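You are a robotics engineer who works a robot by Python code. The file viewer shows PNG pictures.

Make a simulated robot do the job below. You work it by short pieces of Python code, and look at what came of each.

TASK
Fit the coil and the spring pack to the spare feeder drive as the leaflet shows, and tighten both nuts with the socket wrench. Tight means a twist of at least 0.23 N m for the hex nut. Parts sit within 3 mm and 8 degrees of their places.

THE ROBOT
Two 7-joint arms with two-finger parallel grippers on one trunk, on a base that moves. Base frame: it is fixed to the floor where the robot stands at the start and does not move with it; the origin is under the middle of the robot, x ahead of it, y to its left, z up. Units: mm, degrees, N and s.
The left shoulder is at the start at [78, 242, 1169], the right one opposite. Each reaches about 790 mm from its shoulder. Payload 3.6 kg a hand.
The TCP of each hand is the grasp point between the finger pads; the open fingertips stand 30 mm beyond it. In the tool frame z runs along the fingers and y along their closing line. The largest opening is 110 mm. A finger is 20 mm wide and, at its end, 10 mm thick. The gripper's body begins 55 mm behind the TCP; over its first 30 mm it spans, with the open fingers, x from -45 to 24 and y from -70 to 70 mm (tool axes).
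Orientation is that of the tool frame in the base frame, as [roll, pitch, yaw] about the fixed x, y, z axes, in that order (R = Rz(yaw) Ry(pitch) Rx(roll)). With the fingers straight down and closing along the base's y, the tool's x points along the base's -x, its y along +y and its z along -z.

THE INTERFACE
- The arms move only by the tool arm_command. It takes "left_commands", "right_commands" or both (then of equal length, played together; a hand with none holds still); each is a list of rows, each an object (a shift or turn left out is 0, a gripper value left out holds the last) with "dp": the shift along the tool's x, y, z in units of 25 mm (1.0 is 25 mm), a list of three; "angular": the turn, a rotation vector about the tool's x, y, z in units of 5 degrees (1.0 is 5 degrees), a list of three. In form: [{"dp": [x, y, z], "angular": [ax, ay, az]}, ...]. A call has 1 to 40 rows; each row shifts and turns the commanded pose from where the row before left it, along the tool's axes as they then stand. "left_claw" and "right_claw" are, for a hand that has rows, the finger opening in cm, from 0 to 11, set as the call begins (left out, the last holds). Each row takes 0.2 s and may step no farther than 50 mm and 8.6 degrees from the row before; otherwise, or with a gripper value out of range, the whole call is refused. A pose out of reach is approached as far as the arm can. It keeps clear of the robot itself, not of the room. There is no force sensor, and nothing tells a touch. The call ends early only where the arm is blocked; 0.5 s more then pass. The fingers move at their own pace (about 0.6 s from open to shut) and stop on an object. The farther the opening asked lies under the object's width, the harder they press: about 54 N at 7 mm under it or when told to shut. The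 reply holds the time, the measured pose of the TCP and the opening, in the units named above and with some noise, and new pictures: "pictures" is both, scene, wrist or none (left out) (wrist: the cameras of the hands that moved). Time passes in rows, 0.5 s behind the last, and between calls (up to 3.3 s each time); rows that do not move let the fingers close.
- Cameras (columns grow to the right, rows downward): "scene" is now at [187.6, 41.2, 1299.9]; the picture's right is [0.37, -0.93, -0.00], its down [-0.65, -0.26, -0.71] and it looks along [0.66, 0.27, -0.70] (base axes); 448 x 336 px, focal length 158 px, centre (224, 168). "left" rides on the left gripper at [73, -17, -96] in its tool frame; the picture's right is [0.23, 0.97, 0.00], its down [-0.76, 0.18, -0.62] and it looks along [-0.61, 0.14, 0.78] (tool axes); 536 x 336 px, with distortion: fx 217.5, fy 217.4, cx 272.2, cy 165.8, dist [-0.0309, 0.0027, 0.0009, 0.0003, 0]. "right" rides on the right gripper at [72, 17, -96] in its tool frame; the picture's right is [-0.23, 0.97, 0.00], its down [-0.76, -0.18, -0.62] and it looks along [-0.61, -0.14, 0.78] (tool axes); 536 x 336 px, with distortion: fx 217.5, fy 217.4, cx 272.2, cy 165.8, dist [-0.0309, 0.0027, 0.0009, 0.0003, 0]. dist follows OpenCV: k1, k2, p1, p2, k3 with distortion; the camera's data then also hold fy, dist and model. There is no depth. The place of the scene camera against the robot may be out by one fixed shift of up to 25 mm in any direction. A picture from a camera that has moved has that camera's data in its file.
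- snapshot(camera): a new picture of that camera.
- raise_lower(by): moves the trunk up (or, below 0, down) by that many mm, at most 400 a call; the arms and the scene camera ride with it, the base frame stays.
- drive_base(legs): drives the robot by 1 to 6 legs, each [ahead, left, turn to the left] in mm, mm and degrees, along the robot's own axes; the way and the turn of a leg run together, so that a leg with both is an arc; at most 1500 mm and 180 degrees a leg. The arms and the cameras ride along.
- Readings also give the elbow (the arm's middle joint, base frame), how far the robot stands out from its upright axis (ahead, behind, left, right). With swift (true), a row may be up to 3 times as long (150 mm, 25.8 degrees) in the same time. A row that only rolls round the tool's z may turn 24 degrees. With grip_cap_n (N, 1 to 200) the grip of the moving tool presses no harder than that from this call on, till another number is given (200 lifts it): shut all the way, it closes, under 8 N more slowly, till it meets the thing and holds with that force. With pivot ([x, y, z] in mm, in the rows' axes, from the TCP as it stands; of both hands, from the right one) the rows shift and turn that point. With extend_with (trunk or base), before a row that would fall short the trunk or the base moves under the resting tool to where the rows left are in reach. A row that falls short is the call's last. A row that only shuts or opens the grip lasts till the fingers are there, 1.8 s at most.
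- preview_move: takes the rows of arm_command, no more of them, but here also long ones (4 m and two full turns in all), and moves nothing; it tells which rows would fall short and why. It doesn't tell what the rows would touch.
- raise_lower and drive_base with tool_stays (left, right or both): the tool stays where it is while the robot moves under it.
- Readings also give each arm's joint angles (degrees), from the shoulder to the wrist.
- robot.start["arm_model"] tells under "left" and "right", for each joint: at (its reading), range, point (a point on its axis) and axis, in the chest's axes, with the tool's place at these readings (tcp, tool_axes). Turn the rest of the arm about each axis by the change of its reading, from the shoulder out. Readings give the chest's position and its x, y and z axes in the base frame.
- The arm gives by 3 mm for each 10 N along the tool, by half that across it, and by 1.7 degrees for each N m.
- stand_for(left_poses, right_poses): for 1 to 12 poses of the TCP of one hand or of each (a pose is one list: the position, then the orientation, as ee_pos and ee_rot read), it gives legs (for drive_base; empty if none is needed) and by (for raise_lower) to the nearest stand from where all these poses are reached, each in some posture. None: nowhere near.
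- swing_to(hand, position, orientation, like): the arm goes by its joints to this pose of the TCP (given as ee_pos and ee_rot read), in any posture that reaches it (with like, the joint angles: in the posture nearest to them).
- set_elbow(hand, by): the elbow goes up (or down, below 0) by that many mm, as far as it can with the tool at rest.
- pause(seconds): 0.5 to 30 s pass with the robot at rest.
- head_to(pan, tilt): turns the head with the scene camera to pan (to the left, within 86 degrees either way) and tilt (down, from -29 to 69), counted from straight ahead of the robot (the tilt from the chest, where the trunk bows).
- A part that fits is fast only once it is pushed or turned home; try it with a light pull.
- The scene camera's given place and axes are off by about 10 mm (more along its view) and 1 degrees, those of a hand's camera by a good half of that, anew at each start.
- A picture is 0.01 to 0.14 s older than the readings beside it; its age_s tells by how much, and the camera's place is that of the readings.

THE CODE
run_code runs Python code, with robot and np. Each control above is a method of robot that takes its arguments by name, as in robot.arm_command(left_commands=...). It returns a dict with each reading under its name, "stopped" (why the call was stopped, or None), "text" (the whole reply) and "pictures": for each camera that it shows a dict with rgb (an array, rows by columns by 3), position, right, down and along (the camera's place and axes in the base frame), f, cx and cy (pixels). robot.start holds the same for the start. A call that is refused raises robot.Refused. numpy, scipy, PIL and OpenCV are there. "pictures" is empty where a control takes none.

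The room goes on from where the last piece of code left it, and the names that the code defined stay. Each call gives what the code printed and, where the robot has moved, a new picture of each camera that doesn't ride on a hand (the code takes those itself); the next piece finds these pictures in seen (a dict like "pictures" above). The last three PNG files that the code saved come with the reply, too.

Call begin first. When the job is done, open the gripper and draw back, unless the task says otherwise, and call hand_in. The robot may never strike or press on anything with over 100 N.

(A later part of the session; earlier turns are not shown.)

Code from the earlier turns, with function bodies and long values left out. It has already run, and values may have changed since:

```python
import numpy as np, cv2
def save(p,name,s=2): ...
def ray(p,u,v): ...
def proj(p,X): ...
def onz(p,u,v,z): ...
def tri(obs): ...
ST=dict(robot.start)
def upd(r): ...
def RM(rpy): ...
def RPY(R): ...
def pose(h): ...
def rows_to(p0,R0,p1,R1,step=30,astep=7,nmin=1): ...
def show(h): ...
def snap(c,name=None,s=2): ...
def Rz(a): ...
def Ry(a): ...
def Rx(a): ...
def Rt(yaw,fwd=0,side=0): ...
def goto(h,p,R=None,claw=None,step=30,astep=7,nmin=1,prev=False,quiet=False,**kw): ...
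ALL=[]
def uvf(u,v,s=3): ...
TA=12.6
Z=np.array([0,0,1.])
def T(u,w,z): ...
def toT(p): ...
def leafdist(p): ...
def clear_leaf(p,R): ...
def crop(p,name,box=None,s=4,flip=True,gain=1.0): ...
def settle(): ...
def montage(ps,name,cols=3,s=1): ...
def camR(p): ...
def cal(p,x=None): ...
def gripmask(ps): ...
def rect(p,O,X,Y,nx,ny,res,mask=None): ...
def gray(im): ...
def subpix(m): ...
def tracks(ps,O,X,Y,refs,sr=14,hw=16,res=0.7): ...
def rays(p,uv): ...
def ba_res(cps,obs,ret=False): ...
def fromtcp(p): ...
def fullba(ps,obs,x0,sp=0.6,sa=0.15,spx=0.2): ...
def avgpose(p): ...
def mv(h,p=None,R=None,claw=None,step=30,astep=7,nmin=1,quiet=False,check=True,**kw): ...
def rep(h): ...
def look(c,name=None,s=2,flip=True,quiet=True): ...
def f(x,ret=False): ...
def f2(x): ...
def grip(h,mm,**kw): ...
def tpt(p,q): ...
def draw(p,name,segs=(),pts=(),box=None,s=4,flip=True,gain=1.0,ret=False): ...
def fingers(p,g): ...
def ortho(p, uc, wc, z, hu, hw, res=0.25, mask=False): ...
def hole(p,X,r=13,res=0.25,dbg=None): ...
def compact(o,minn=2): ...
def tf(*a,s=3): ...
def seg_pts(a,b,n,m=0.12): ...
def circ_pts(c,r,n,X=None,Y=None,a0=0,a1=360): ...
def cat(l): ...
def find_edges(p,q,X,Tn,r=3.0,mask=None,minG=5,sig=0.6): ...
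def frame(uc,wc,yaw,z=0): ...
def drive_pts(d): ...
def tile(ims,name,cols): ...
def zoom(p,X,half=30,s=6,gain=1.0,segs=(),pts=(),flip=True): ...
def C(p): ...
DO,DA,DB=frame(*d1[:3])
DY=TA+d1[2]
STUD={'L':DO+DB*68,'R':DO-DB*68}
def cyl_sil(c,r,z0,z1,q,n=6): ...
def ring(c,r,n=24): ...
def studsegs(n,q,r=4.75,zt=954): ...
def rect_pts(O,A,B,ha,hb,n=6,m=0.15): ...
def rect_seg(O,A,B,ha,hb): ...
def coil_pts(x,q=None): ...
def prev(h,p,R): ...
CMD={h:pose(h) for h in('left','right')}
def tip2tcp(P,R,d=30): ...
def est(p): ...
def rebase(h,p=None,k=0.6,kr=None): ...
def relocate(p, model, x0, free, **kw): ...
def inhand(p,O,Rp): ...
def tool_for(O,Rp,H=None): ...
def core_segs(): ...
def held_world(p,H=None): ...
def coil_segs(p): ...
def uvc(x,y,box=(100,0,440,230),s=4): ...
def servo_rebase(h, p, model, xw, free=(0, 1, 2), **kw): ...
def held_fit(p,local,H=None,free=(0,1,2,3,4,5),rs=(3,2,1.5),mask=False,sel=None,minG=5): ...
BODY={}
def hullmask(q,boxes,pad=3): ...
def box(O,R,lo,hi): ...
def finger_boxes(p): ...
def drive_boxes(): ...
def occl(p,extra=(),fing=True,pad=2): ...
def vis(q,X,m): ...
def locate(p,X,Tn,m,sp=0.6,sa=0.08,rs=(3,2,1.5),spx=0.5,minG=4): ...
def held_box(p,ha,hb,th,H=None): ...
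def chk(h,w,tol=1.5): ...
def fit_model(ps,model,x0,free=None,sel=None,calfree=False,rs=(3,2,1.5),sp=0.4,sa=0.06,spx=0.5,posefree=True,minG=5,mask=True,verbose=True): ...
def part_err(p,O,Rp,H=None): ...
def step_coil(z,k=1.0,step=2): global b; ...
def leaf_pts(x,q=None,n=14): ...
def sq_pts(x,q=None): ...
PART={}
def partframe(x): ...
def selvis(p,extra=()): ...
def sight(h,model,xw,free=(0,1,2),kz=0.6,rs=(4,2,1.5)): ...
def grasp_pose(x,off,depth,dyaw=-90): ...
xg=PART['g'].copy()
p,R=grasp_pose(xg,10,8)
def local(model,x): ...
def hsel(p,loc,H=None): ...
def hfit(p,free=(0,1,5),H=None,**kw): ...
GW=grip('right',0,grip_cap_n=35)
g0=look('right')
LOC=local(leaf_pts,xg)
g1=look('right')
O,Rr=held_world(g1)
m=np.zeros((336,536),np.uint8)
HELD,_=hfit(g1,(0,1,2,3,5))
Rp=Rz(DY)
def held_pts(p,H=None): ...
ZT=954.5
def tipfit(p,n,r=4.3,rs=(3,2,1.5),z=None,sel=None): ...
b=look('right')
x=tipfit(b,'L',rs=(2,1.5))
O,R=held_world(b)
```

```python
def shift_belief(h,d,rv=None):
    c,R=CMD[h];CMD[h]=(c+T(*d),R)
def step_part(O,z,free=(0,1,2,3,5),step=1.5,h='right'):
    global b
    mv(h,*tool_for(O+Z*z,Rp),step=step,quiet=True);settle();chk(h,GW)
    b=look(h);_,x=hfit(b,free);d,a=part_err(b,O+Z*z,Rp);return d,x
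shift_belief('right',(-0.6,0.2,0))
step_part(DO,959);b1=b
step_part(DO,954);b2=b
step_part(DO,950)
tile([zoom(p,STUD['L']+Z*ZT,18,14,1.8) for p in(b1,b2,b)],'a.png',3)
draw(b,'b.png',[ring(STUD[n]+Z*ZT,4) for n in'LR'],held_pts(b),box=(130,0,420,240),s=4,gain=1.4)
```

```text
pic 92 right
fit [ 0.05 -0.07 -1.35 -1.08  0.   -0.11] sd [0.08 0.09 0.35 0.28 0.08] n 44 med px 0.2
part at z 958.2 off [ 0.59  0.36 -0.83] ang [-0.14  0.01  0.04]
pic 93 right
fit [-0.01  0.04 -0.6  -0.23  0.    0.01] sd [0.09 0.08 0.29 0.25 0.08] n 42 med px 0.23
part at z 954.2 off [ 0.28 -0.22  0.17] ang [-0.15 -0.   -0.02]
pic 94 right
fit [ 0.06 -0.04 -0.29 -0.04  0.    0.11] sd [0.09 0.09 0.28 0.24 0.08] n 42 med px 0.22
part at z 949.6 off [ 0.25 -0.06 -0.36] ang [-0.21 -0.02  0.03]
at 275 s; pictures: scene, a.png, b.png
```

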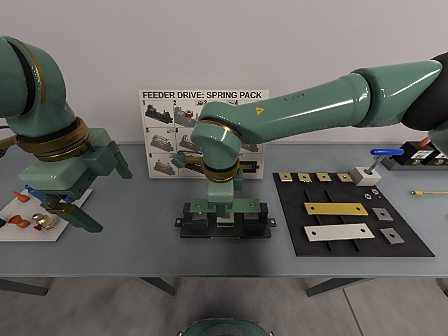

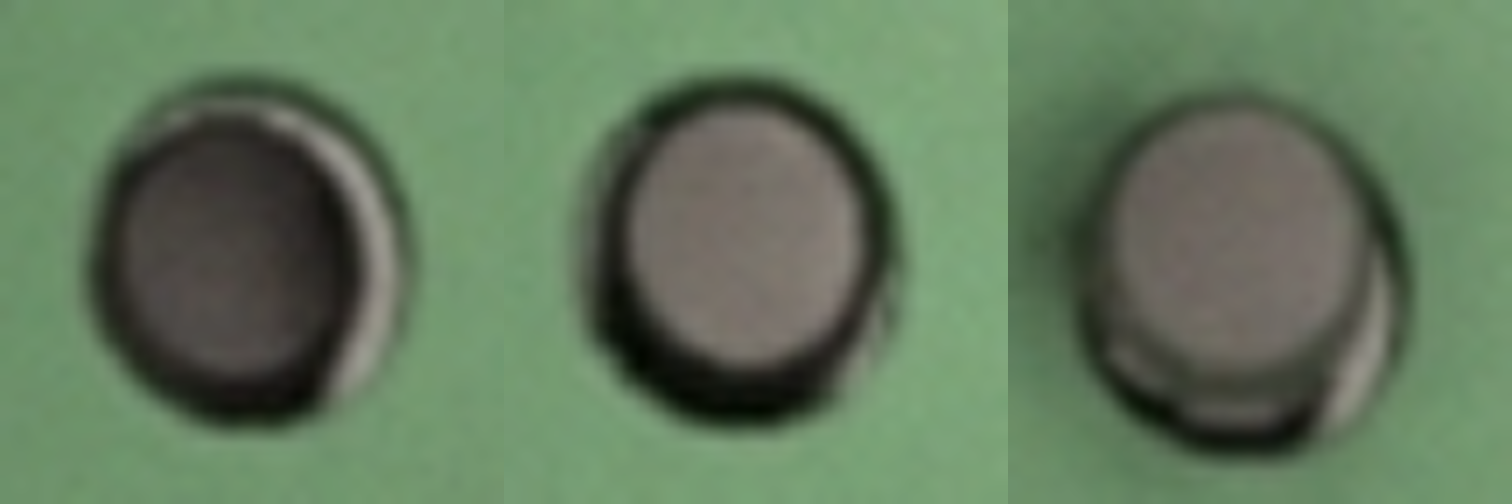

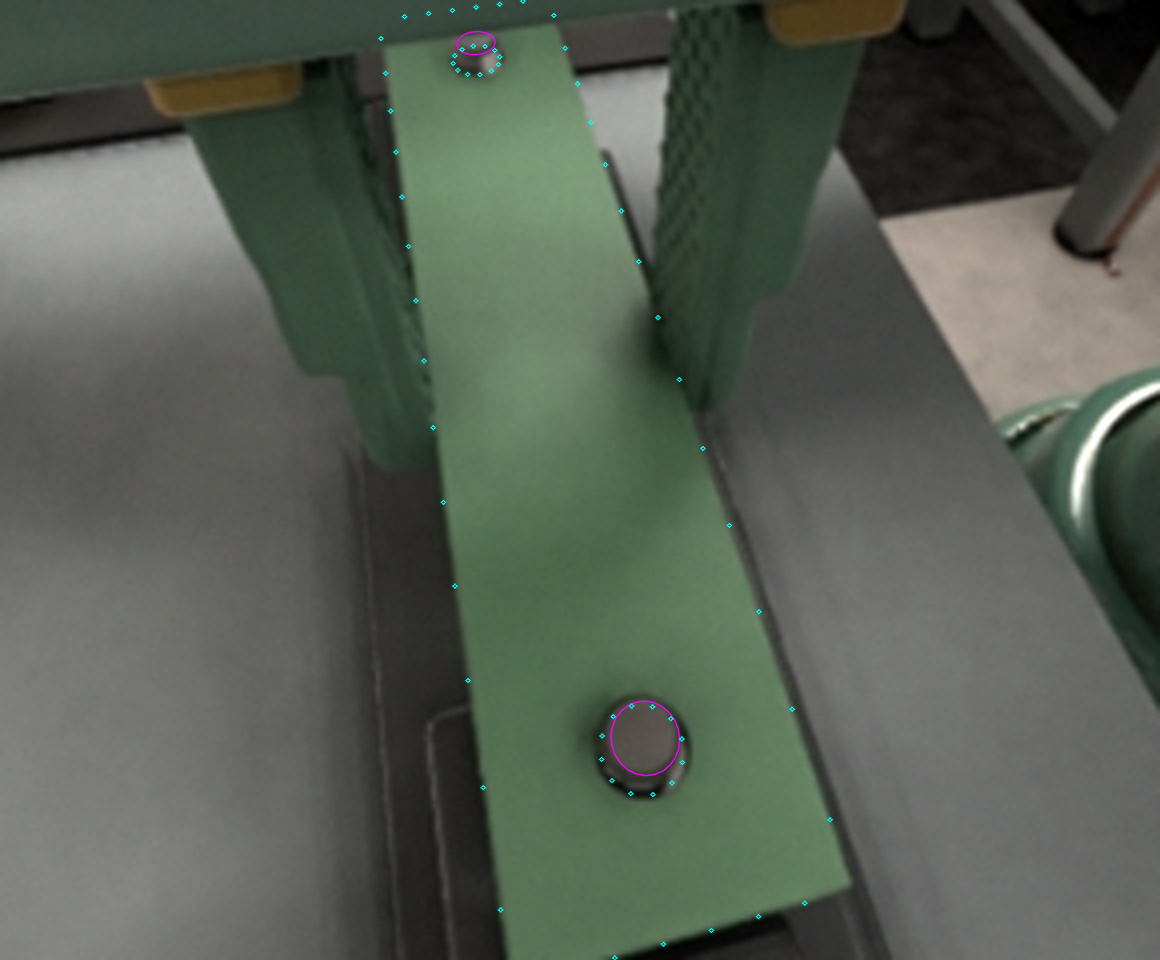

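```python
for z in [938,925,918,915,912.5,910.5]:
    d,x=step_part(DO,z,step=2)
    if d[2]>1.8 or abs(x[3])>2: break
draw(b,'b.png',[ring(STUD[n]+Z*ZT,4) for n in'LR'],held_pts(b),box=(130,0,420,240),s=4,gain=1.4)
```

```text
pic 95 right
fit [-0.03 -0.05 -0.54 -0.05  0.    0.04] sd [0.08 0.09 0.29 0.26 0.08] n 35 med px 0.09
part at z 938.1 off [1.2  0.35 0.12] ang [-0.21  0.04  0.01]
pic 96 right
fit [ 0.03  0.08 -0.35  0.01  0.    0.03] sd [0.09 0.1  0.31 0.28 0.08] n 36 med px 0.17
part at z 924.8 off [-0.23 -0.35 -0.2 ] ang [-0.13  0.02  0.  ]
pic 97 right
fit [ 0.03 -0.29 -0.32  0.41  0.   -0.02] sd [0.09 0.1  0.31 0.28 0.08] n 32 med px 0.15
part at z 919.3 off [ 0.42 -0.57  1.26] ang [-0.18 -0.02 -0.  ]
pic 98 right
fit [ 0.05 -0.31 -0.27  0.33  0.   -0.  ] sd [0.09 0.1  0.31 0.28 0.08] n 33 med px 0.17
part at z 915.7 off [0.33 0.32 0.67] ang [-0.19 -0.01 -0.01]
pic 99 right
fit [ 0.03 -0.41 -0.34  0.16  0.   -0.02] sd [0.09 0.15 0.33 0.29 0.08] n 30 med px 0.17
part at z 914.9 off [-0.66  0.62  2.39] ang [-0.49 -0.18  0.08]
at 283 s; pictures: scene, b.png
```

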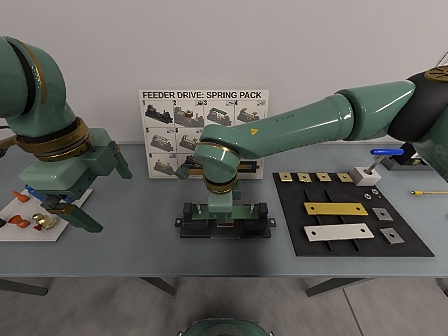

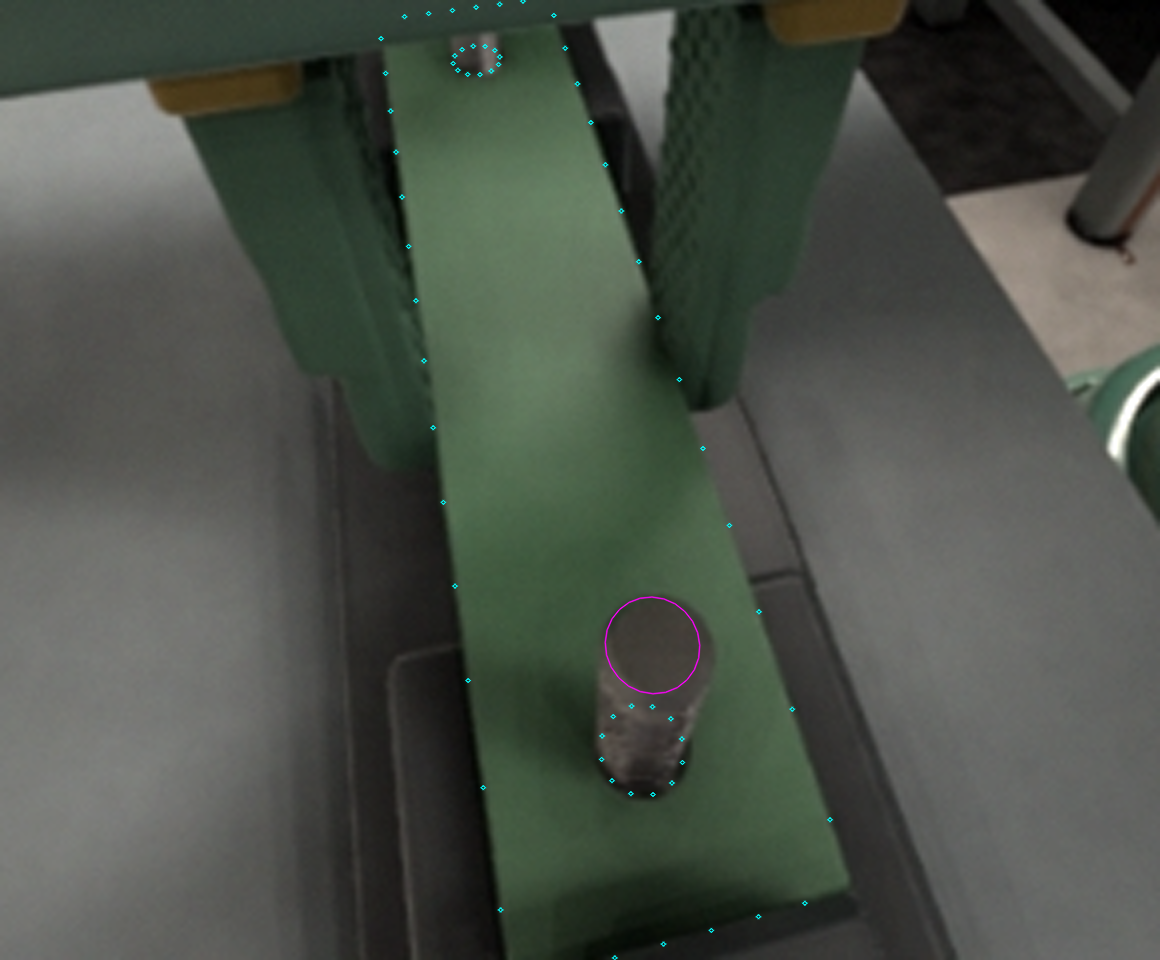

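```python
mv('right',*tool_for(DO+Z*914.5,Rp),step=2)
grip('right',50)
mv('right',CMD['right'][0]+Z*70,step=8);settle();b=look('right');crop(b,'a.png',(130,0,420,240),4,gain=1.3)
mv('right',T(620,0,1040),Rt(TA-90,10),claw=110)
mv('right',T(735,-100,1040),Rt(TA-90,25));settle();w1=look('right')
mv('right',T(620,-170,1040),Rt(TA-45,25));settle();w2=look('right')
crop(w1,'b.png',None,3);crop(w2,'c.png',None,3)
```

```text
right T [575.7  209.66 937.7 ] err [-0.41  1.63  1.81] ang [-0.04  0.07  0.15] grip 37.0 J [ 106   11 -105  107 -113   88  -21]
right grip 50.0
right T [ 575.46  209.51 1005.5 ] err [-0.65  1.48 -0.39] ang [0.06 0.07 0.05] grip 50.0 J [ 114   12 -100  107 -107   94  -25]
pic 100 right
right T [ 619.33    0.51 1039.3 ] err [-0.67  0.51 -0.7 ] ang [0.4 0.  0.1] grip 109.9 J [ 128   40 -114  115 -108  104  -53]
right T [ 734.18  -99.04 1038.4 ] err [-0.82  0.96 -1.6 ] ang [ 0.2   0.45 -0.11] grip 109.9 J [ 128   31 -129   86 -115  108  -80]
pic 101 right
right T [ 620.82 -170.23 1039.5 ] err [ 0.82 -0.23 -0.5 ] ang [ 0.21  0.21 -0.1 ] grip 109.9 J [ 137   69 -126  128 -137  105 -112]
pic 102 right
at 294 s; pictures: scene, a.png, b.png, c.png
```

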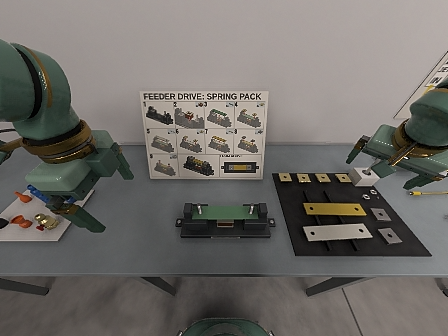

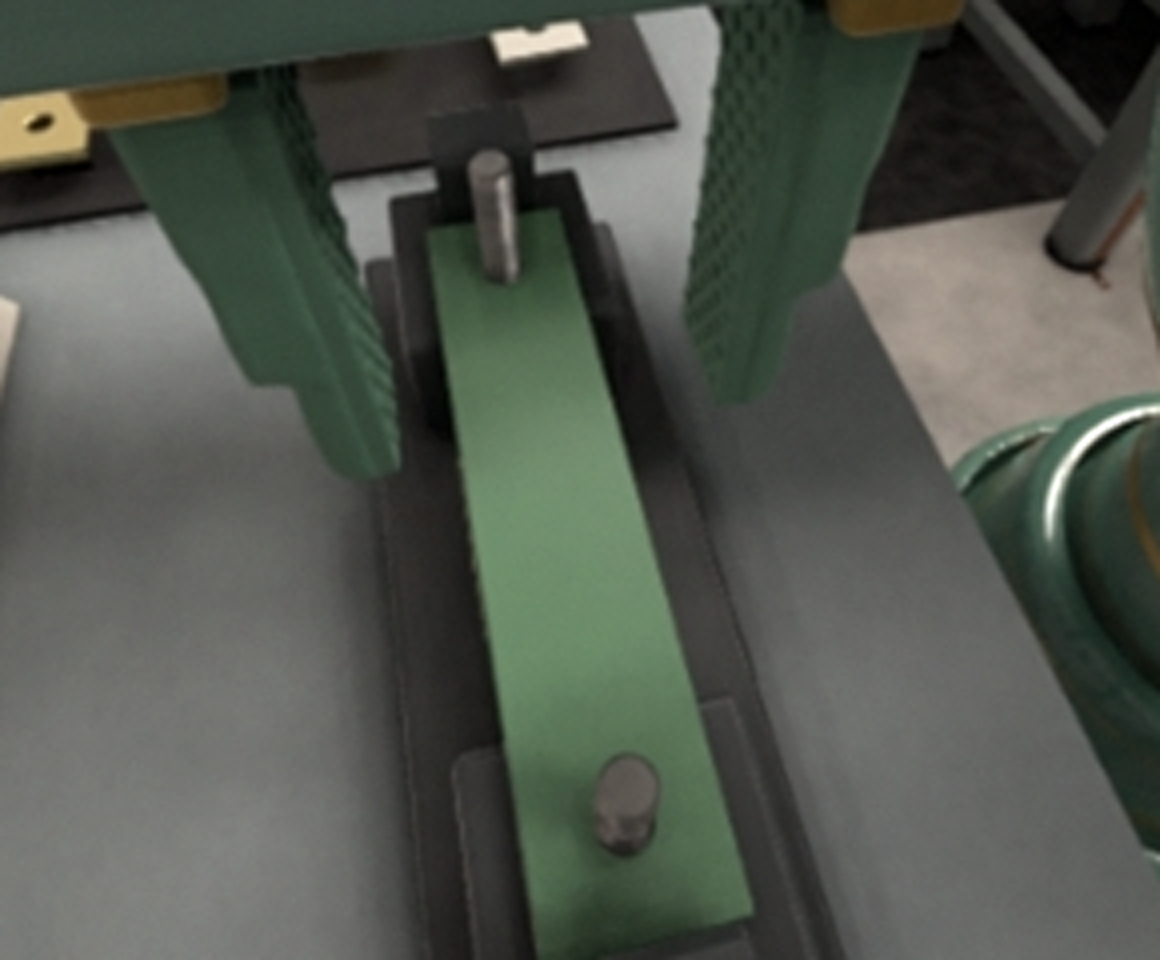

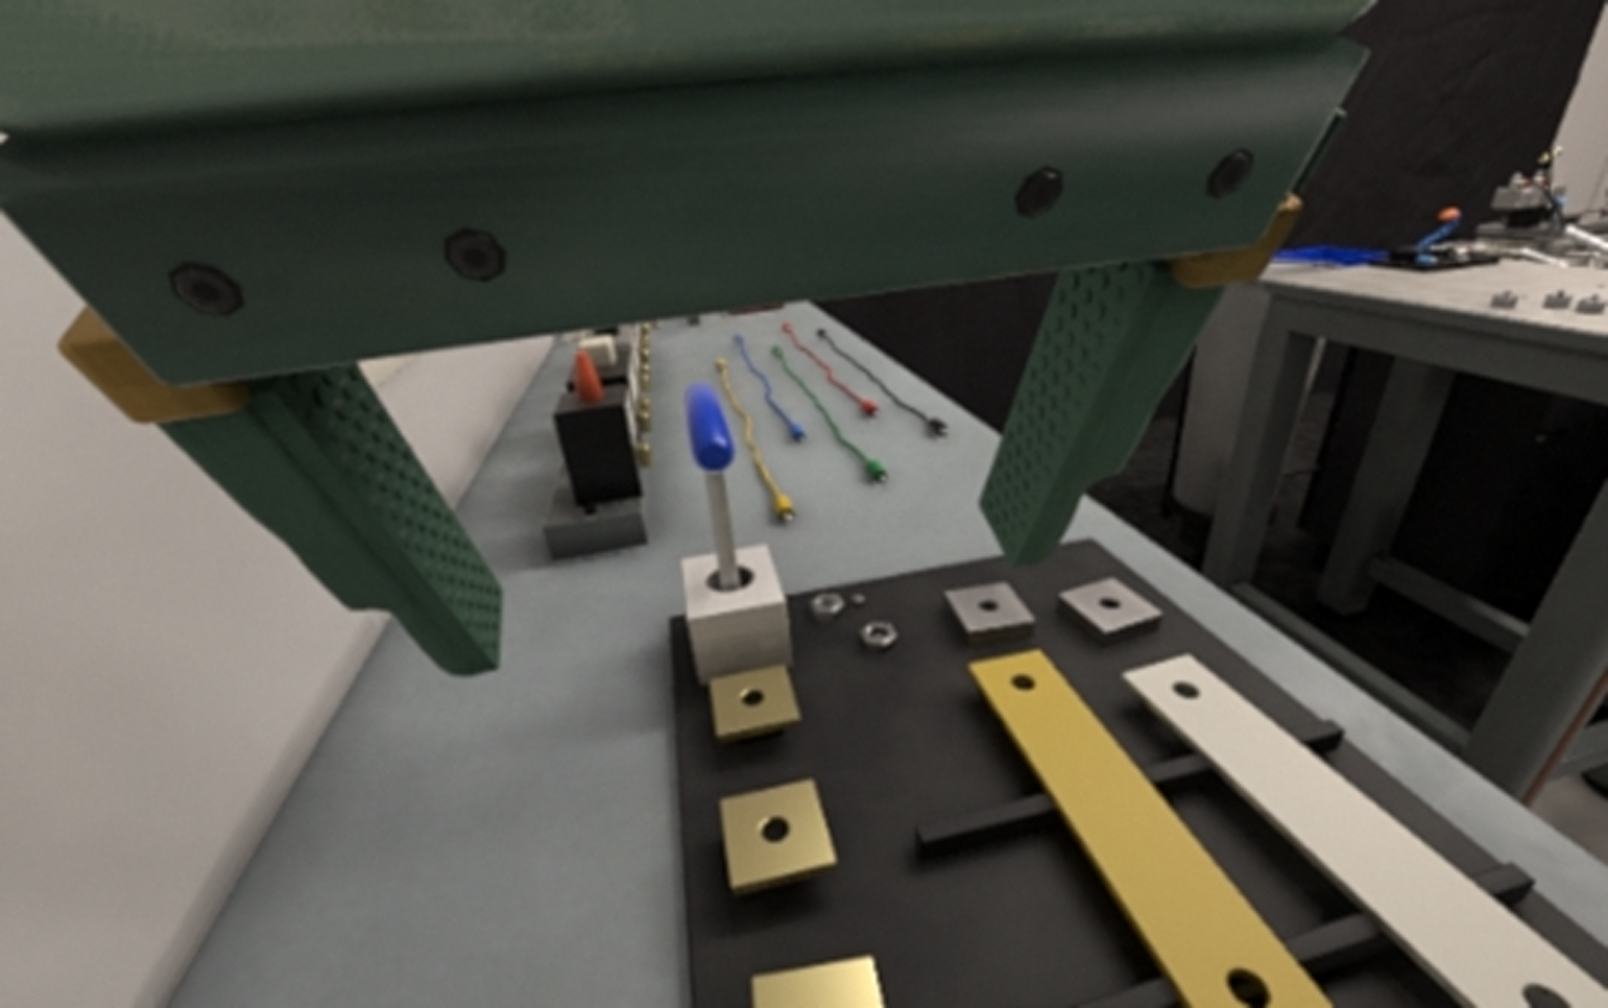

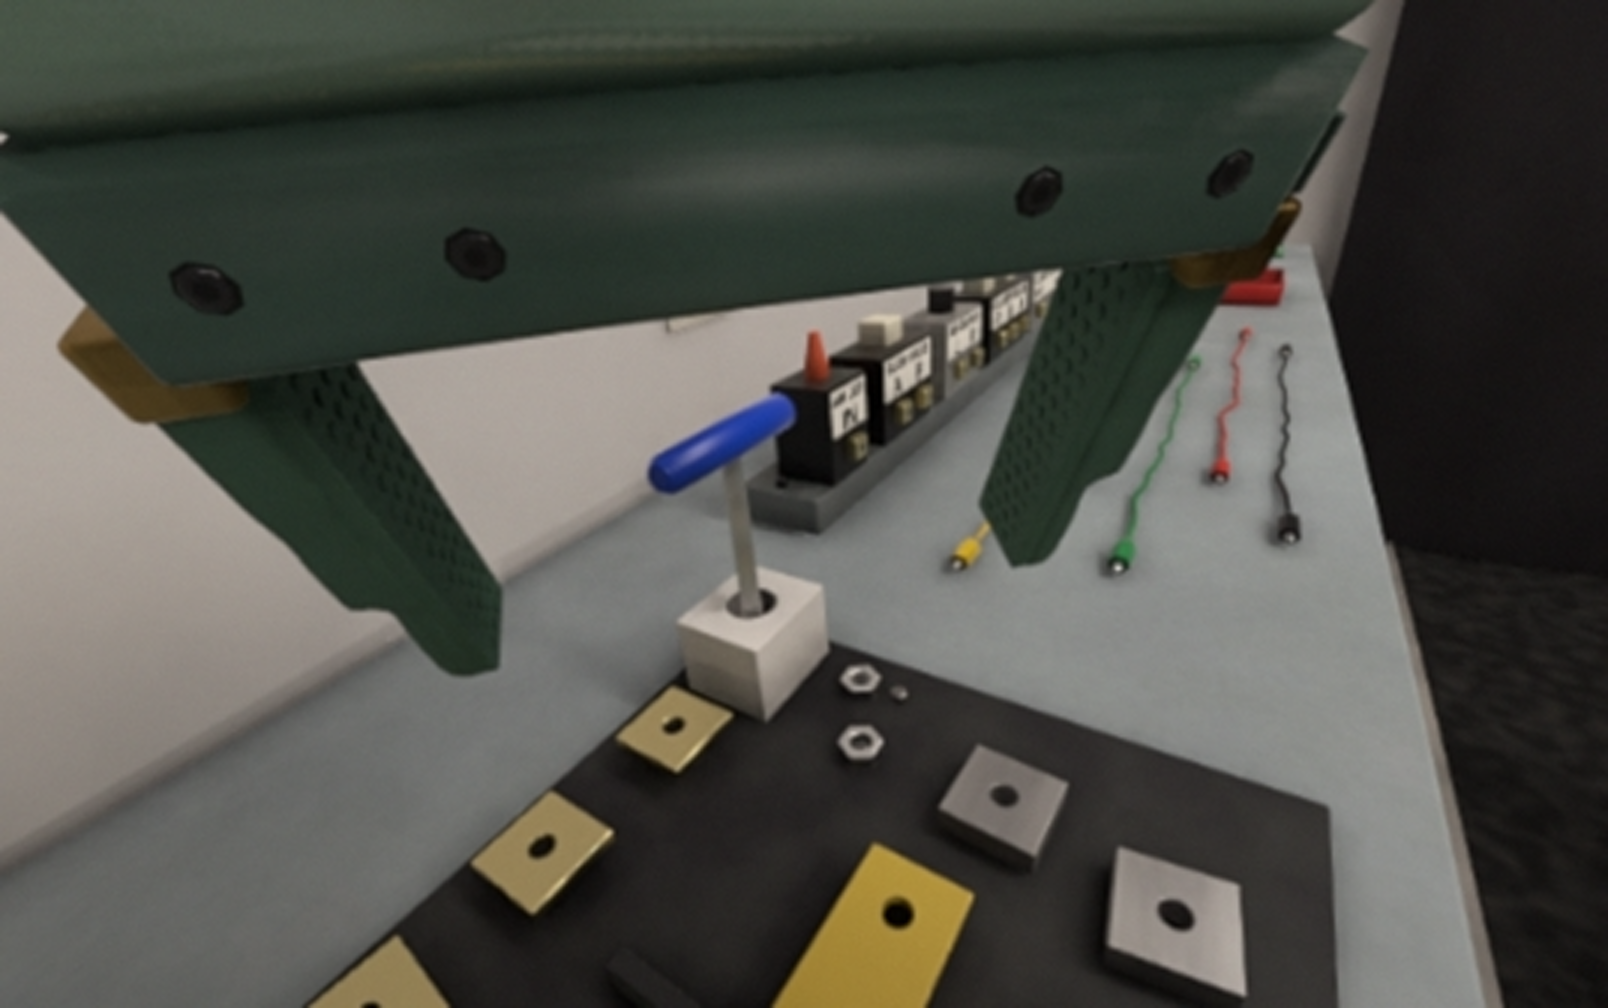

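```python
print('handle left end ctr',tf((101,713,450),(102,668,473)))
print('handle right end ctr',tf((101,700,398),(102,777,412)))
print('block top near-left',tf((101,786,603),(102,759,652),(32,672,457)))
print('block top far-left',tf((101,687,617),(102,678,621),(32,584,412)))
print('block top near-right',tf((101,768,546),(102,824,587),(32,756,378)))
print('block bottom near-left',tf((102,765,720),(32,686,522)))
print('hole',tf((101,730,577),(102,751,602),(32,671,395)))
print('nut1',tf((101,878,632),(102,861,741),(32,784,557),(28,664,377)))
print('nut2',tf((101,827,603),(102,860,678),(32,791,483),(28,625,337)))
print('speck',tf((101,858,598),(102,899,692),(32,831,501),(28,657,334)))
print('mat corner',tf((101,1092,540),(102,1328,807),(32,1233,654)))
print('rail end',tf((101,918,826),(102,626,953)))
```

```text
handle left end ctr (array([ 733.43, -254.33,  989.22]), [0.5, 0.5])
handle right end ctr (array([ 732.69, -332.29,  989.4 ]), [0.7, 0.7])
block top near-left (array([ 708.38, -264.48,  898.11]), [1.2, 0.7, 1.7])
block top far-left (array([ 758.31, -265.1 ,  898.89]), [0.3, 0.6, 0.3])
block top near-right (array([ 707.2 , -322.44,  899.03]), [0.7, 0.5, 1.2])
block bottom near-left (array([ 713.8 , -269.08,  848.05]), [0.2, 0.2])
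hole (array([ 732.82, -293.11,  900.09]), [0.2, 0.2, 0.1])
nut1 (array([ 657.89, -268.19,  863.21]), [0.1, 0.4, 0.5, 0.1])
nut2 (array([ 677.81, -305.  ,  862.77]), [0.5, 0.5, 0.6, 0.2])
speck (array([ 657.73, -307.75,  859.66]), [0.3, 0.3, 0.8, 0.4])
mat corner (array([ 481.84, -332.87,  851.82]), [0.6, 0.5, 0.6])
rail end (array([ 682.17, -145.79,  866.41]), [0.3, 0.3])
at 294 s; pictures: none, as the robot has not moved
```

```python
def gpose(x,off,depth,tilt=0,dyaw=-90):
    O,Rp_=partframe(x);R=Rt(TA+x[2]+dyaw,tilt)
    return O+Rp_[:,1]*off-Z*depth-R[:,2]*30,R
def pick(x,model,off,depth,tilt=0,opening=48,cap=35,back=0,free=(0,1,2,5)):
    global GW,LOC,HELD,b,g0,g1
    p,R=gpose(x,off,depth,tilt);up=-R[:,2]/abs(R[2,2])
    mv('right',p+up*65,R,claw=opening,quiet=True);sight('right',model,x)
    mv('right',p+up*14,R,step=8,quiet=True);b,xx=sight('right',model,x)
    if abs(xx[2]-x[2])>1.5: raise RuntimeError('part turned')
    mv('right',p+up*1,R,step=3,quiet=True);b,xx=sight('right',model,x)
    mv('right',p,R,quiet=True)
    GW=grip('right',0,grip_cap_n=cap);settle();rep('right');g0=look('right')
    LOC=local(model,x);HELD=inhand(g0,*partframe(x))
    HELD,_=hfit(g0,free);print('held',HELD[0],RPY(HELD[1]))
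    mv('right',p+up*8,step=2,quiet=True);settle();chk('right',GW);g1=look('right');hfit(g1,range(6))
def showheld(ps,name,box=(200,60,360,190),s=5,gain=1.3,cols=2,segs=()):
    tile([draw(p,None,segs,held_pts(p),box=box,s=s,gain=gain,ret=True) for p in ps],name,cols)
mv('right',T(680,-30,1020),Rt(TA-90),claw=48)
pick(PART['s1'],sq_pts,0,6)
showheld([b,g0,g1],'a.png')
```

```text
right T [ 680.13  -28.66 1019.4 ] err [ 0.13  1.34 -0.6 ] ang [0.3 0.1 0.1] grip 49.8 J [ 113   46 -103  102 -113  103  -68]
pic 103 right
fit [738.88 -20.39  -0.43 871.55  19.56  19.38   5.  ] sd [0.11 0.13 0.62] n 40 med px 0.22
  hand off [ 0.07  0.9  -0.37] rot [0.16 0.03 0.04] dyaw -0.05
pic 104 right
fit [738.9  -20.18  -0.46 871.55  19.56  19.38   5.  ] sd [0.11 0.12 0.56] n 40 med px 0.32
  hand off [0.02 1.51 0.04] rot [ 0.14  0.05 -0.03] dyaw -0.08
pic 105 right
fit [738.69 -20.52   0.02 871.55  19.56  19.38   5.  ] sd [0.11 0.12 0.54] n 37 med px 0.34
  hand off [ 0.21 -0.63 -0.21] rot [0.15 0.07 0.01] dyaw 0.40
right grip 37.5
right T [737.79 -19.62 897.6 ] err [-1.27 -0.33  2.05] ang [-0.2   0.1   0.08] grip 37.5 J [  99   36 -105   84 -115   90  -69]
pic 106 right
fit [-0.4   2.76  6.12  0.    0.    0.03] sd [0.2  0.38 0.6  0.62] n 24 med px 0.14
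held [ 3.99  0.45 19.32] [-179.79    0.04   90.05]
pic 107 right
fit [ 0.87  8.76 14.19  9.67 -2.59  1.95] sd [0.32 2.3  3.65 2.32 2.61 1.96] n 25 med px 0.15
at 308 s; pictures: scene, a.png
```

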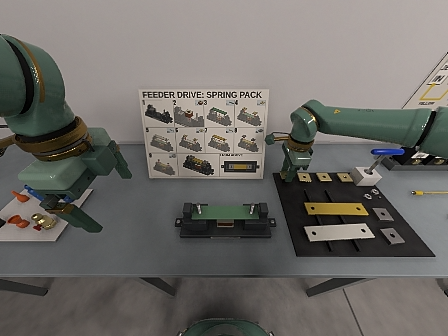

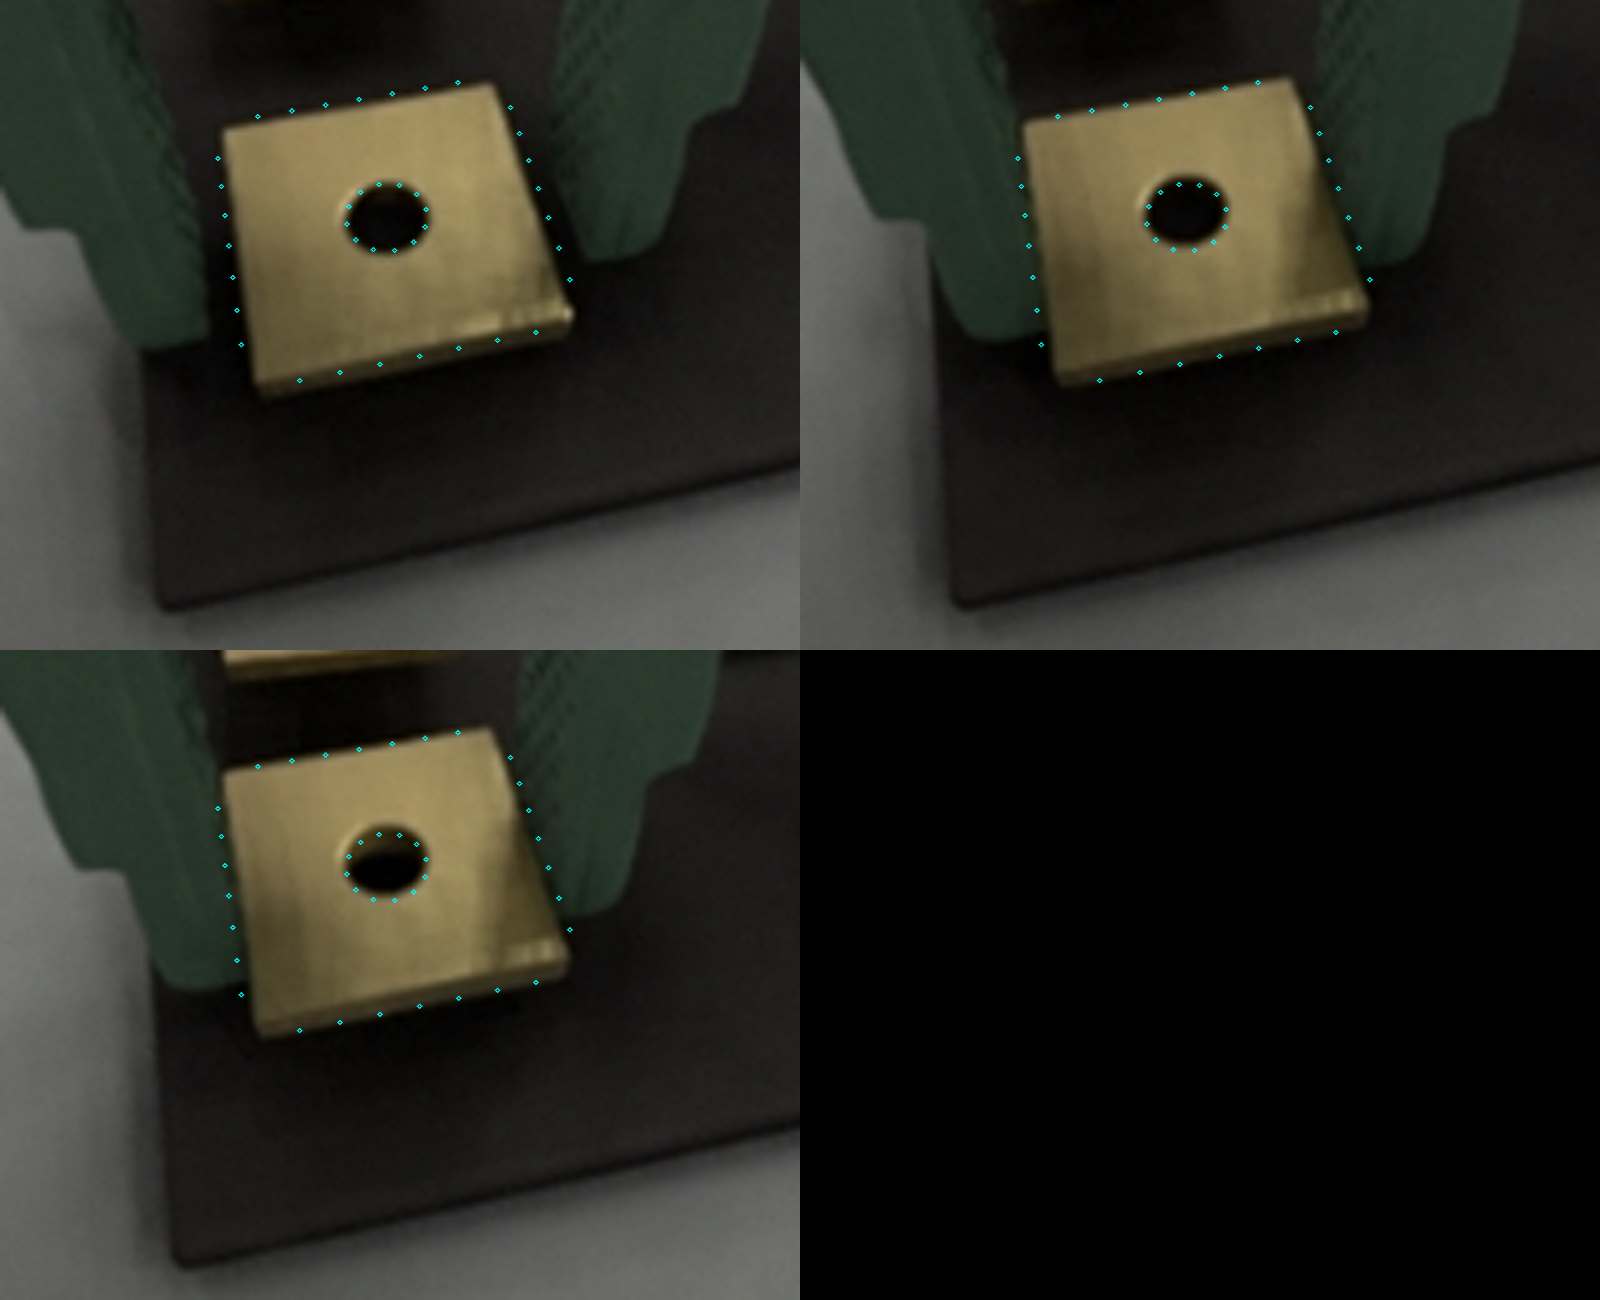

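```python
def clean(X,Tn,q,centre):
    # drop outer edges whose side face is seen from the camera
    n=np.cross(Tn,Z);v=X-centre;n*=np.sign((n*v).sum(1))[:,None]
    c=q['position']-X;c/=np.linalg.norm(c,axis=1,keepdims=True)
    hole=np.abs(np.linalg.norm(Tn[:,:2],axis=1)-1)>9
    straight=np.r_[np.linalg.norm(Tn[1:]-Tn[:-1],axis=1)<1e-3,False]|np.r_[False,np.linalg.norm(Tn[1:]-Tn[:-1],axis=1)<1e-3]
    return ~(straight&((n*c).sum(1)>0.12))
def hsel(p,loc,H=None):
    m=occl(p,pad=1);O,R=held_world(p,H);X=O+loc[0]@R.T;ok=vis(C(p),X,m)&clean(X,loc[1]@R.T,C(p),O);return lambda x,q:ok
def selvis(p,extra=()):
    m=occl(p,extra,pad=2)
    def mk(model):
        def f(x,q):
            X,Tn=model(x,q);return vis(q,X,m)&clean(X,Tn,q,T(x[0],x[1],x[3]))
        return f
    return mk
for p in ALL[103:108]: print(toT(est(p)[0]-p['cp']),toT(p['tp']-p['cp']))
def init_held(x,ztcp):
    e,Re=est(g0);O,Rp_=partframe(x)
    H=(Re.T@(O-np.r_[e[:2],ztcp]),Re.T@Rp_)
    return hfit(g0,(0,1,5),H)[0]
zt=0.5*(est(g0)[0][2]+g0['cp'][2]);print(zt)
HELD=init_held(PART['s1'],zt);print(HELD[0],RPY(HELD[1]));hfit(g1,(0,1,5));hfit(g1,(0,1,2,5))
showheld([g0,g1],'a.png')
```

```text
[-0.11 -0.21 -0.62] [ 0.23 -0.97 -1.15]
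[-0.14  0.62  0.06] [-0.62  1.16 -0.05]
[-0.16 -1.87 -0.35] [-0.23 -2.1  -0.45]
[-0.84 -1.16  1.45] [-1.27 -0.33  2.05]
[ 0.65 -0.69  1.36] [1.14 0.36 1.55]
896.2796007131435
fit [-0.91 -1.61  0.    0.    0.   -0.11] sd [0.2  0.14 0.97] n 21 med px 0.3
[-0.35 -0.06 24.73] [-179.79    0.04   90.19]
fit [-0.   -0.06  0.    0.    0.   -0.16] sd [0.21 0.14 1.09] n 19 med px 0.29
fit [ 0.1   1.14  1.57  0.    0.   -0.19] sd [0.21 0.91 1.22 1.11] n 19 med px 0.13
at 308 s; pictures: a.png
```

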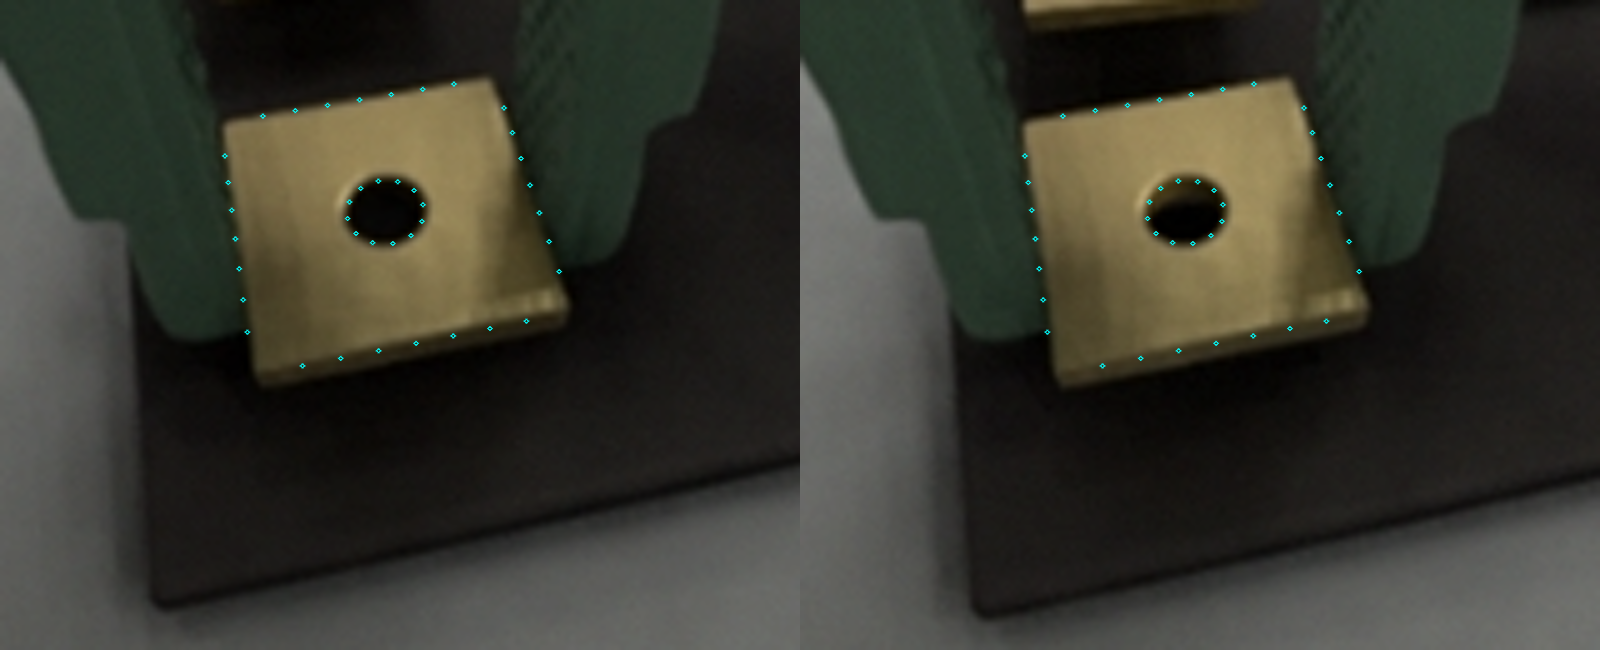

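```python
def carry_to(O,Rp_,z,via=None):
    global Rp,b
    Rp=Rp_
    p,R=tool_for(O+Z*z,Rp);c=CMD['right'][0]
    mv('right',c+Z*20,step=4,quiet=True);chk('right',GW)
    for v in via or []: mv('right',v,step=8,quiet=True);chk('right',GW)
    mv('right',p,R,step=8,quiet=True);chk('right',GW)
    settle();b=rebase('right',None,0.8);hfit(b,(0,1,5))
def stud_segs(n,q,z0): 
    c=STUD[n];return [ring(c+Z*ZT,3.9)]+[a for a,b in cyl_sil(c,4.85,z0,ZT-1,q,2)]+[ring(c+Z*z0,4.85)]
def hover(n,z,k=0.7):
    global b
    mv('right',*tool_for(STUD[n]+Z*z,Rp),step=3,quiet=True);settle();chk('right',GW);b=look('right');part_err(b,STUD[n]+Z*z,Rp);rebase('right',b,k)
    return b
def leaf_seg(z): return rect_seg(DO+Z*z,DA,DB,19.2,87.2)
carry_to(STUD['L'],Rz(DY),985,via=[T(690,-10,1005),T(640,60,1010)]);b1=b
b2=hover('L',968);b3=hover('L',961)
tile([draw(p,None,stud_segs('L',C(p),914.9)+[leaf_seg(914.9)],held_pts(p),box=(200,30,360,190),s=5,gain=1.4,ret=True) for p in(b1,b3)],'a.png',2)
```

```text
pic 108 right
rebase right [-0.9  -1.19 -0.17] [ 0.01  0.04 -0.2 ]
fit [0.44 0.15 0.   0.   0.   1.05] sd [0.2  0.14 1.13] n 16 med px 0.12
pic 109 right
part at z 968.8 off [-1.67 -1.34  0.77] ang [-0.03  0.06  0.25]
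rebase right [-1.65 -1.32  0.77] [-0.03  0.06  0.25]
pic 110 right
part at z 960.9 off [ 1.83 -0.6  -0.15] ang [-0.09  0.07  0.25]
rebase right [ 1.85 -0.56 -0.15] [-0.09  0.07  0.25]
at 324 s; pictures: scene, a.png
```

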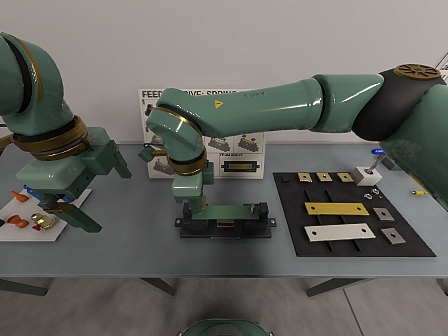

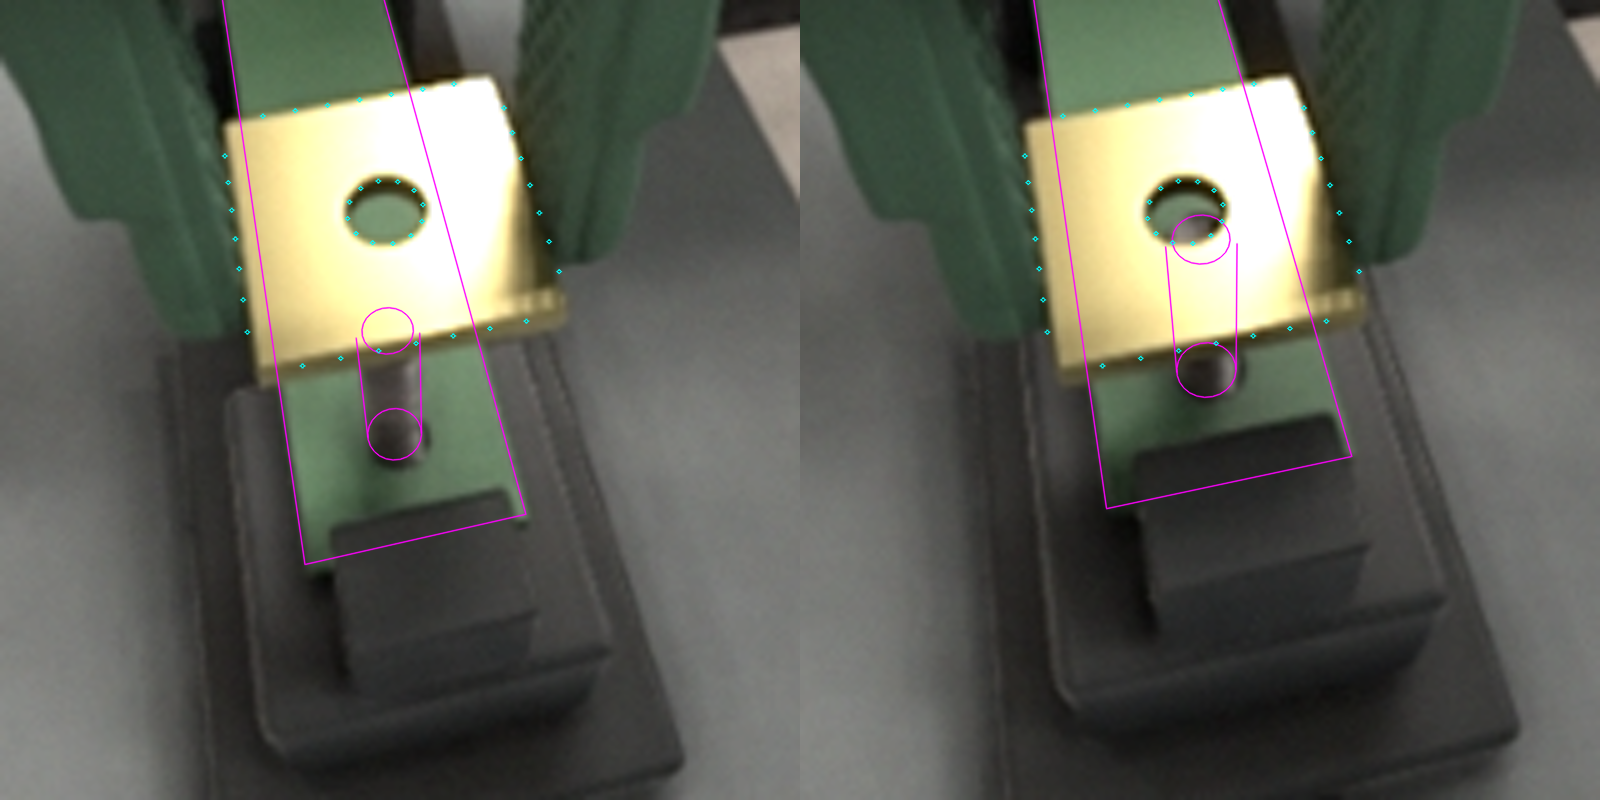

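```python
def track(p0,p1,X,hw=14,sr=10):
    uv=np.round(proj(C(p0),X)[0]).astype(int);u,v=uv
    a=gray(p0['rgb']);c=gray(p1['rgb'])
    t=a[max(v-hw,0):v+hw+1,u-hw:u+hw+1];w=c[max(v-hw-sr,0):v+hw+sr+1,u-hw-sr:u+hw+sr+1]
    m=cv2.matchTemplate(w,t,cv2.TM_CCOEFF_NORMED);_,mx,_,(x,y)=cv2.minMaxLoc(m)
    fx=0.5*(m[y,x-1]-m[y,x+1])/(m[y,x-1]-2*m[y,x]+m[y,x+1]);fy=0.5*(m[y-1,x]-m[y+1,x])/(m[y-1,x]-2*m[y,x]+m[y+1,x])
    du,dv=x+fx-sr,y+fy-(max(v-hw,0)-max(v-hw-sr,0))
    q=C(p0);return -toT(onz(q,u+du,v+dv,X[2])-onz(q,u,v,X[2]))[:2]
mv('right',CMD['right'][0]+Z*4,quiet=True);settle();r0=look('right');c0=CMD['right'][0].copy();XF=STUD['L']+DB*25+Z*935
import io,contextlib
def quiet(f,*a,**k):
    with contextlib.redirect_stdout(io.StringIO()): return f(*a,**k)
def probe(d,lbl='',**k):
    mv('right',c0+T(*d),quiet=True,**k);p=quiet(look,'right');t1=track(r0,p,XF);settle();p2=quiet(look,'right')
    print(lbl,d,'seen',t1,track(r0,p2,XF),'est',toT(est(p2)[0]-est(r0)[0]),'tcp',toT(p2['tp']-r0['tp']),'chest',toT(ST['chest position']))
for d in [(0,0,0),(0,0,0),(0.5,0,0),(1,0,0),(1.5,0,0),(1,0,0),(0.5,0,0),(0,0,0),(0,0.5,0),(0,1,0),(0,0,0),(0,0,2),(0,0,0),(0,0,-2),(0,0,0)]: probe(d)
```

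```text
pic 111 right
 (0, 0, 0) seen [-0.12  0.16] [-0.15  0.16] est [ 0.01  0.05 -0.1 ] tcp [ 0.   0.  -0.1] chest [ 241.58  199.71 1171.8 ]
 (0, 0, 0) seen [-0.13  0.16] [-0.03  0.1 ] est [ 0.04 -0.01 -0.1 ] tcp [ 0.   0.  -0.1] chest [ 241.58  199.71 1171.8 ]
 (0.5, 0, 0) seen [-0.21 -0.48] [ 0.52 -0.88] est [ 1.31 -0.38  0.57] tcp [ 1.35 -1.74  0.8 ] chest [ 241.56  199.61 1171.8 ]
 (1, 0, 0) seen [ 0.12 -0.6 ] [ 1.22 -0.33] est [ 0.87 -0.23 -0.35] tcp [-0.   -0.92 -0.2 ] chest [ 241.58  199.71 1171.8 ]
 (1.5, 0, 0) seen [ 1.44 -0.43] [ 1.36 -0.35] est [ 0.94 -0.21  0.3 ] tcp [ 0.53 -0.84  0.1 ] chest [ 241.58  199.71 1171.8 ]
 (1, 0, 0) seen [ 1.21 -0.36] [ 0.88 -0.4 ] est [0.94 0.12 1.02] tcp [ 0.95 -0.32  0.7 ] chest [ 241.58  199.71 1171.8 ]
 (0.5, 0, 0) seen [ 0.87 -0.38] [ 0.93 -0.43] est [0.98 0.06 1.02] tcp [ 1.03 -0.44  0.7 ] chest [ 241.58  199.71 1171.8 ]
 (0, 0, 0) seen [ 0.7  -0.23] [0.1  0.01] est [0.86 1.19 0.62] tcp [0.46 0.21 0.8 ] chest [ 241.58  199.71 1171.8 ]
 (0, 0.5, 0) seen [0.08 0.04] [0.14 0.02] est [0.91 1.17 0.62] tcp [0.55 0.18 0.8 ] chest [ 241.58  199.71 1171.8 ]
 (0, 1, 0) seen [0.2  0.56] [-0.77  1.18] est [-0.04  1.49  0.91] tcp [0.15 1.61 0.5 ] chest [ 241.58  199.71 1171.8 ]
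 (0, 0, 0) seen [ 0.21 -0.17] [-0.61 -0.57] est [0.04 0.14 0.77] tcp [-0.29 -0.86  0.4 ] chest [ 241.56  199.61 1171.8 ]
 (0, 0, 2) seen [-0.97 -1.06] [-1.24 -1.74] est [-1.09 -0.52  2.75] tcp [-1.94 -0.9   2.8 ] chest [ 241.56  199.61 1171.8 ]
 (0, 0, 0) seen [-0.62 -0.56] [-1.19 -0.36] est [-0.84 -0.29  0.19] tcp [-1.01 -0.39 -0.3 ] chest [ 241.56  199.61 1171.8 ]
 (0, 0, -2) seen [-0.39  0.06] [-1.15  0.45] est [-0.66  0.23 -2.06] tcp [-0.83 -0.94 -2.3 ] chest [ 241.58  199.71 1171.8 ]
 (0, 0, 0) seen [-0.11  0.09] [-0.07 -0.  ] est [0.35 1.05 0.99] tcp [0.69 0.36 1.3 ] chest [ 241.58  199.71 1171.8 ]
at 340 s; pictures: scene
```

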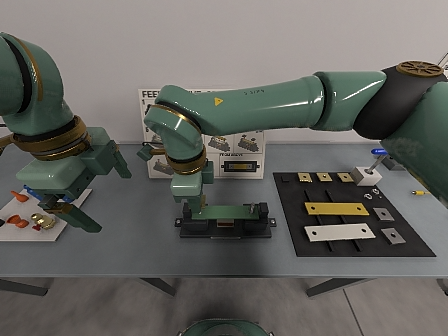

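```python
def centre(O,z,tol=0.7,n=6,k=0.5):
    global b
    for i in range(n):
        mv('right',*tool_for(O+Z*z,Rp),step=2,quiet=True);settle();chk('right',GW);b=quiet(look,'right');d,a=part_err(b,O+Z*z,Rp)
        if np.hypot(d[0],d[1])<tol and i>0: return d
        quiet(rebase,'right',b,k)
    return d
def descend(O,zs,free=(0,1,5),lag=2.0):
    for z in zs:
        d,x=step_part(O,z,free=free,step=1.5)
        if d[2]>lag or np.abs(x[:2]).max()>1.2: print('held up at',z+d[2]);return False
    return True
centre(STUD['L'],960);b1=b
ok=descend(STUD['L'],[955,951])
tile([draw(p,None,stud_segs('L',C(p),914.9),held_pts(p),box=(200,30,360,190),s=5,gain=1.0,ret=True) for p in(b1,b)],'a.png',2)
```

```text
part at z 959.6 off [-0.51 -0.6  -0.43] ang [-0.1  -0.11 -0.14]
part at z 959.6 off [-0.42 -0.66 -0.43] ang [-0.1  -0.12 -0.14]
part at z 960.2 off [-0.15 -0.92  0.16] ang [-0.16 -0.09 -0.11]
part at z 960.6 off [-0.41  0.16  0.64] ang [-0.07 -0.1  -0.13]
pic 146 right
fit [0.43 0.25 0.   0.   0.   1.1 ] sd [0.21 0.15 1.15] n 15 med px 0.12
part at z 955.8 off [-0.35 -0.13  0.8 ] ang [-0.33 -0.17 -0.17]
pic 147 right
fit [-0.35  0.3   0.    0.    0.    0.88] sd [0.25 0.15 1.18] n 15 med px 0.16
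part at z 951.1 off [-0.87 -0.4   0.09] ang [-0.06 -0.12 -0.12]
at 347 s; pictures: scene, a.png
```

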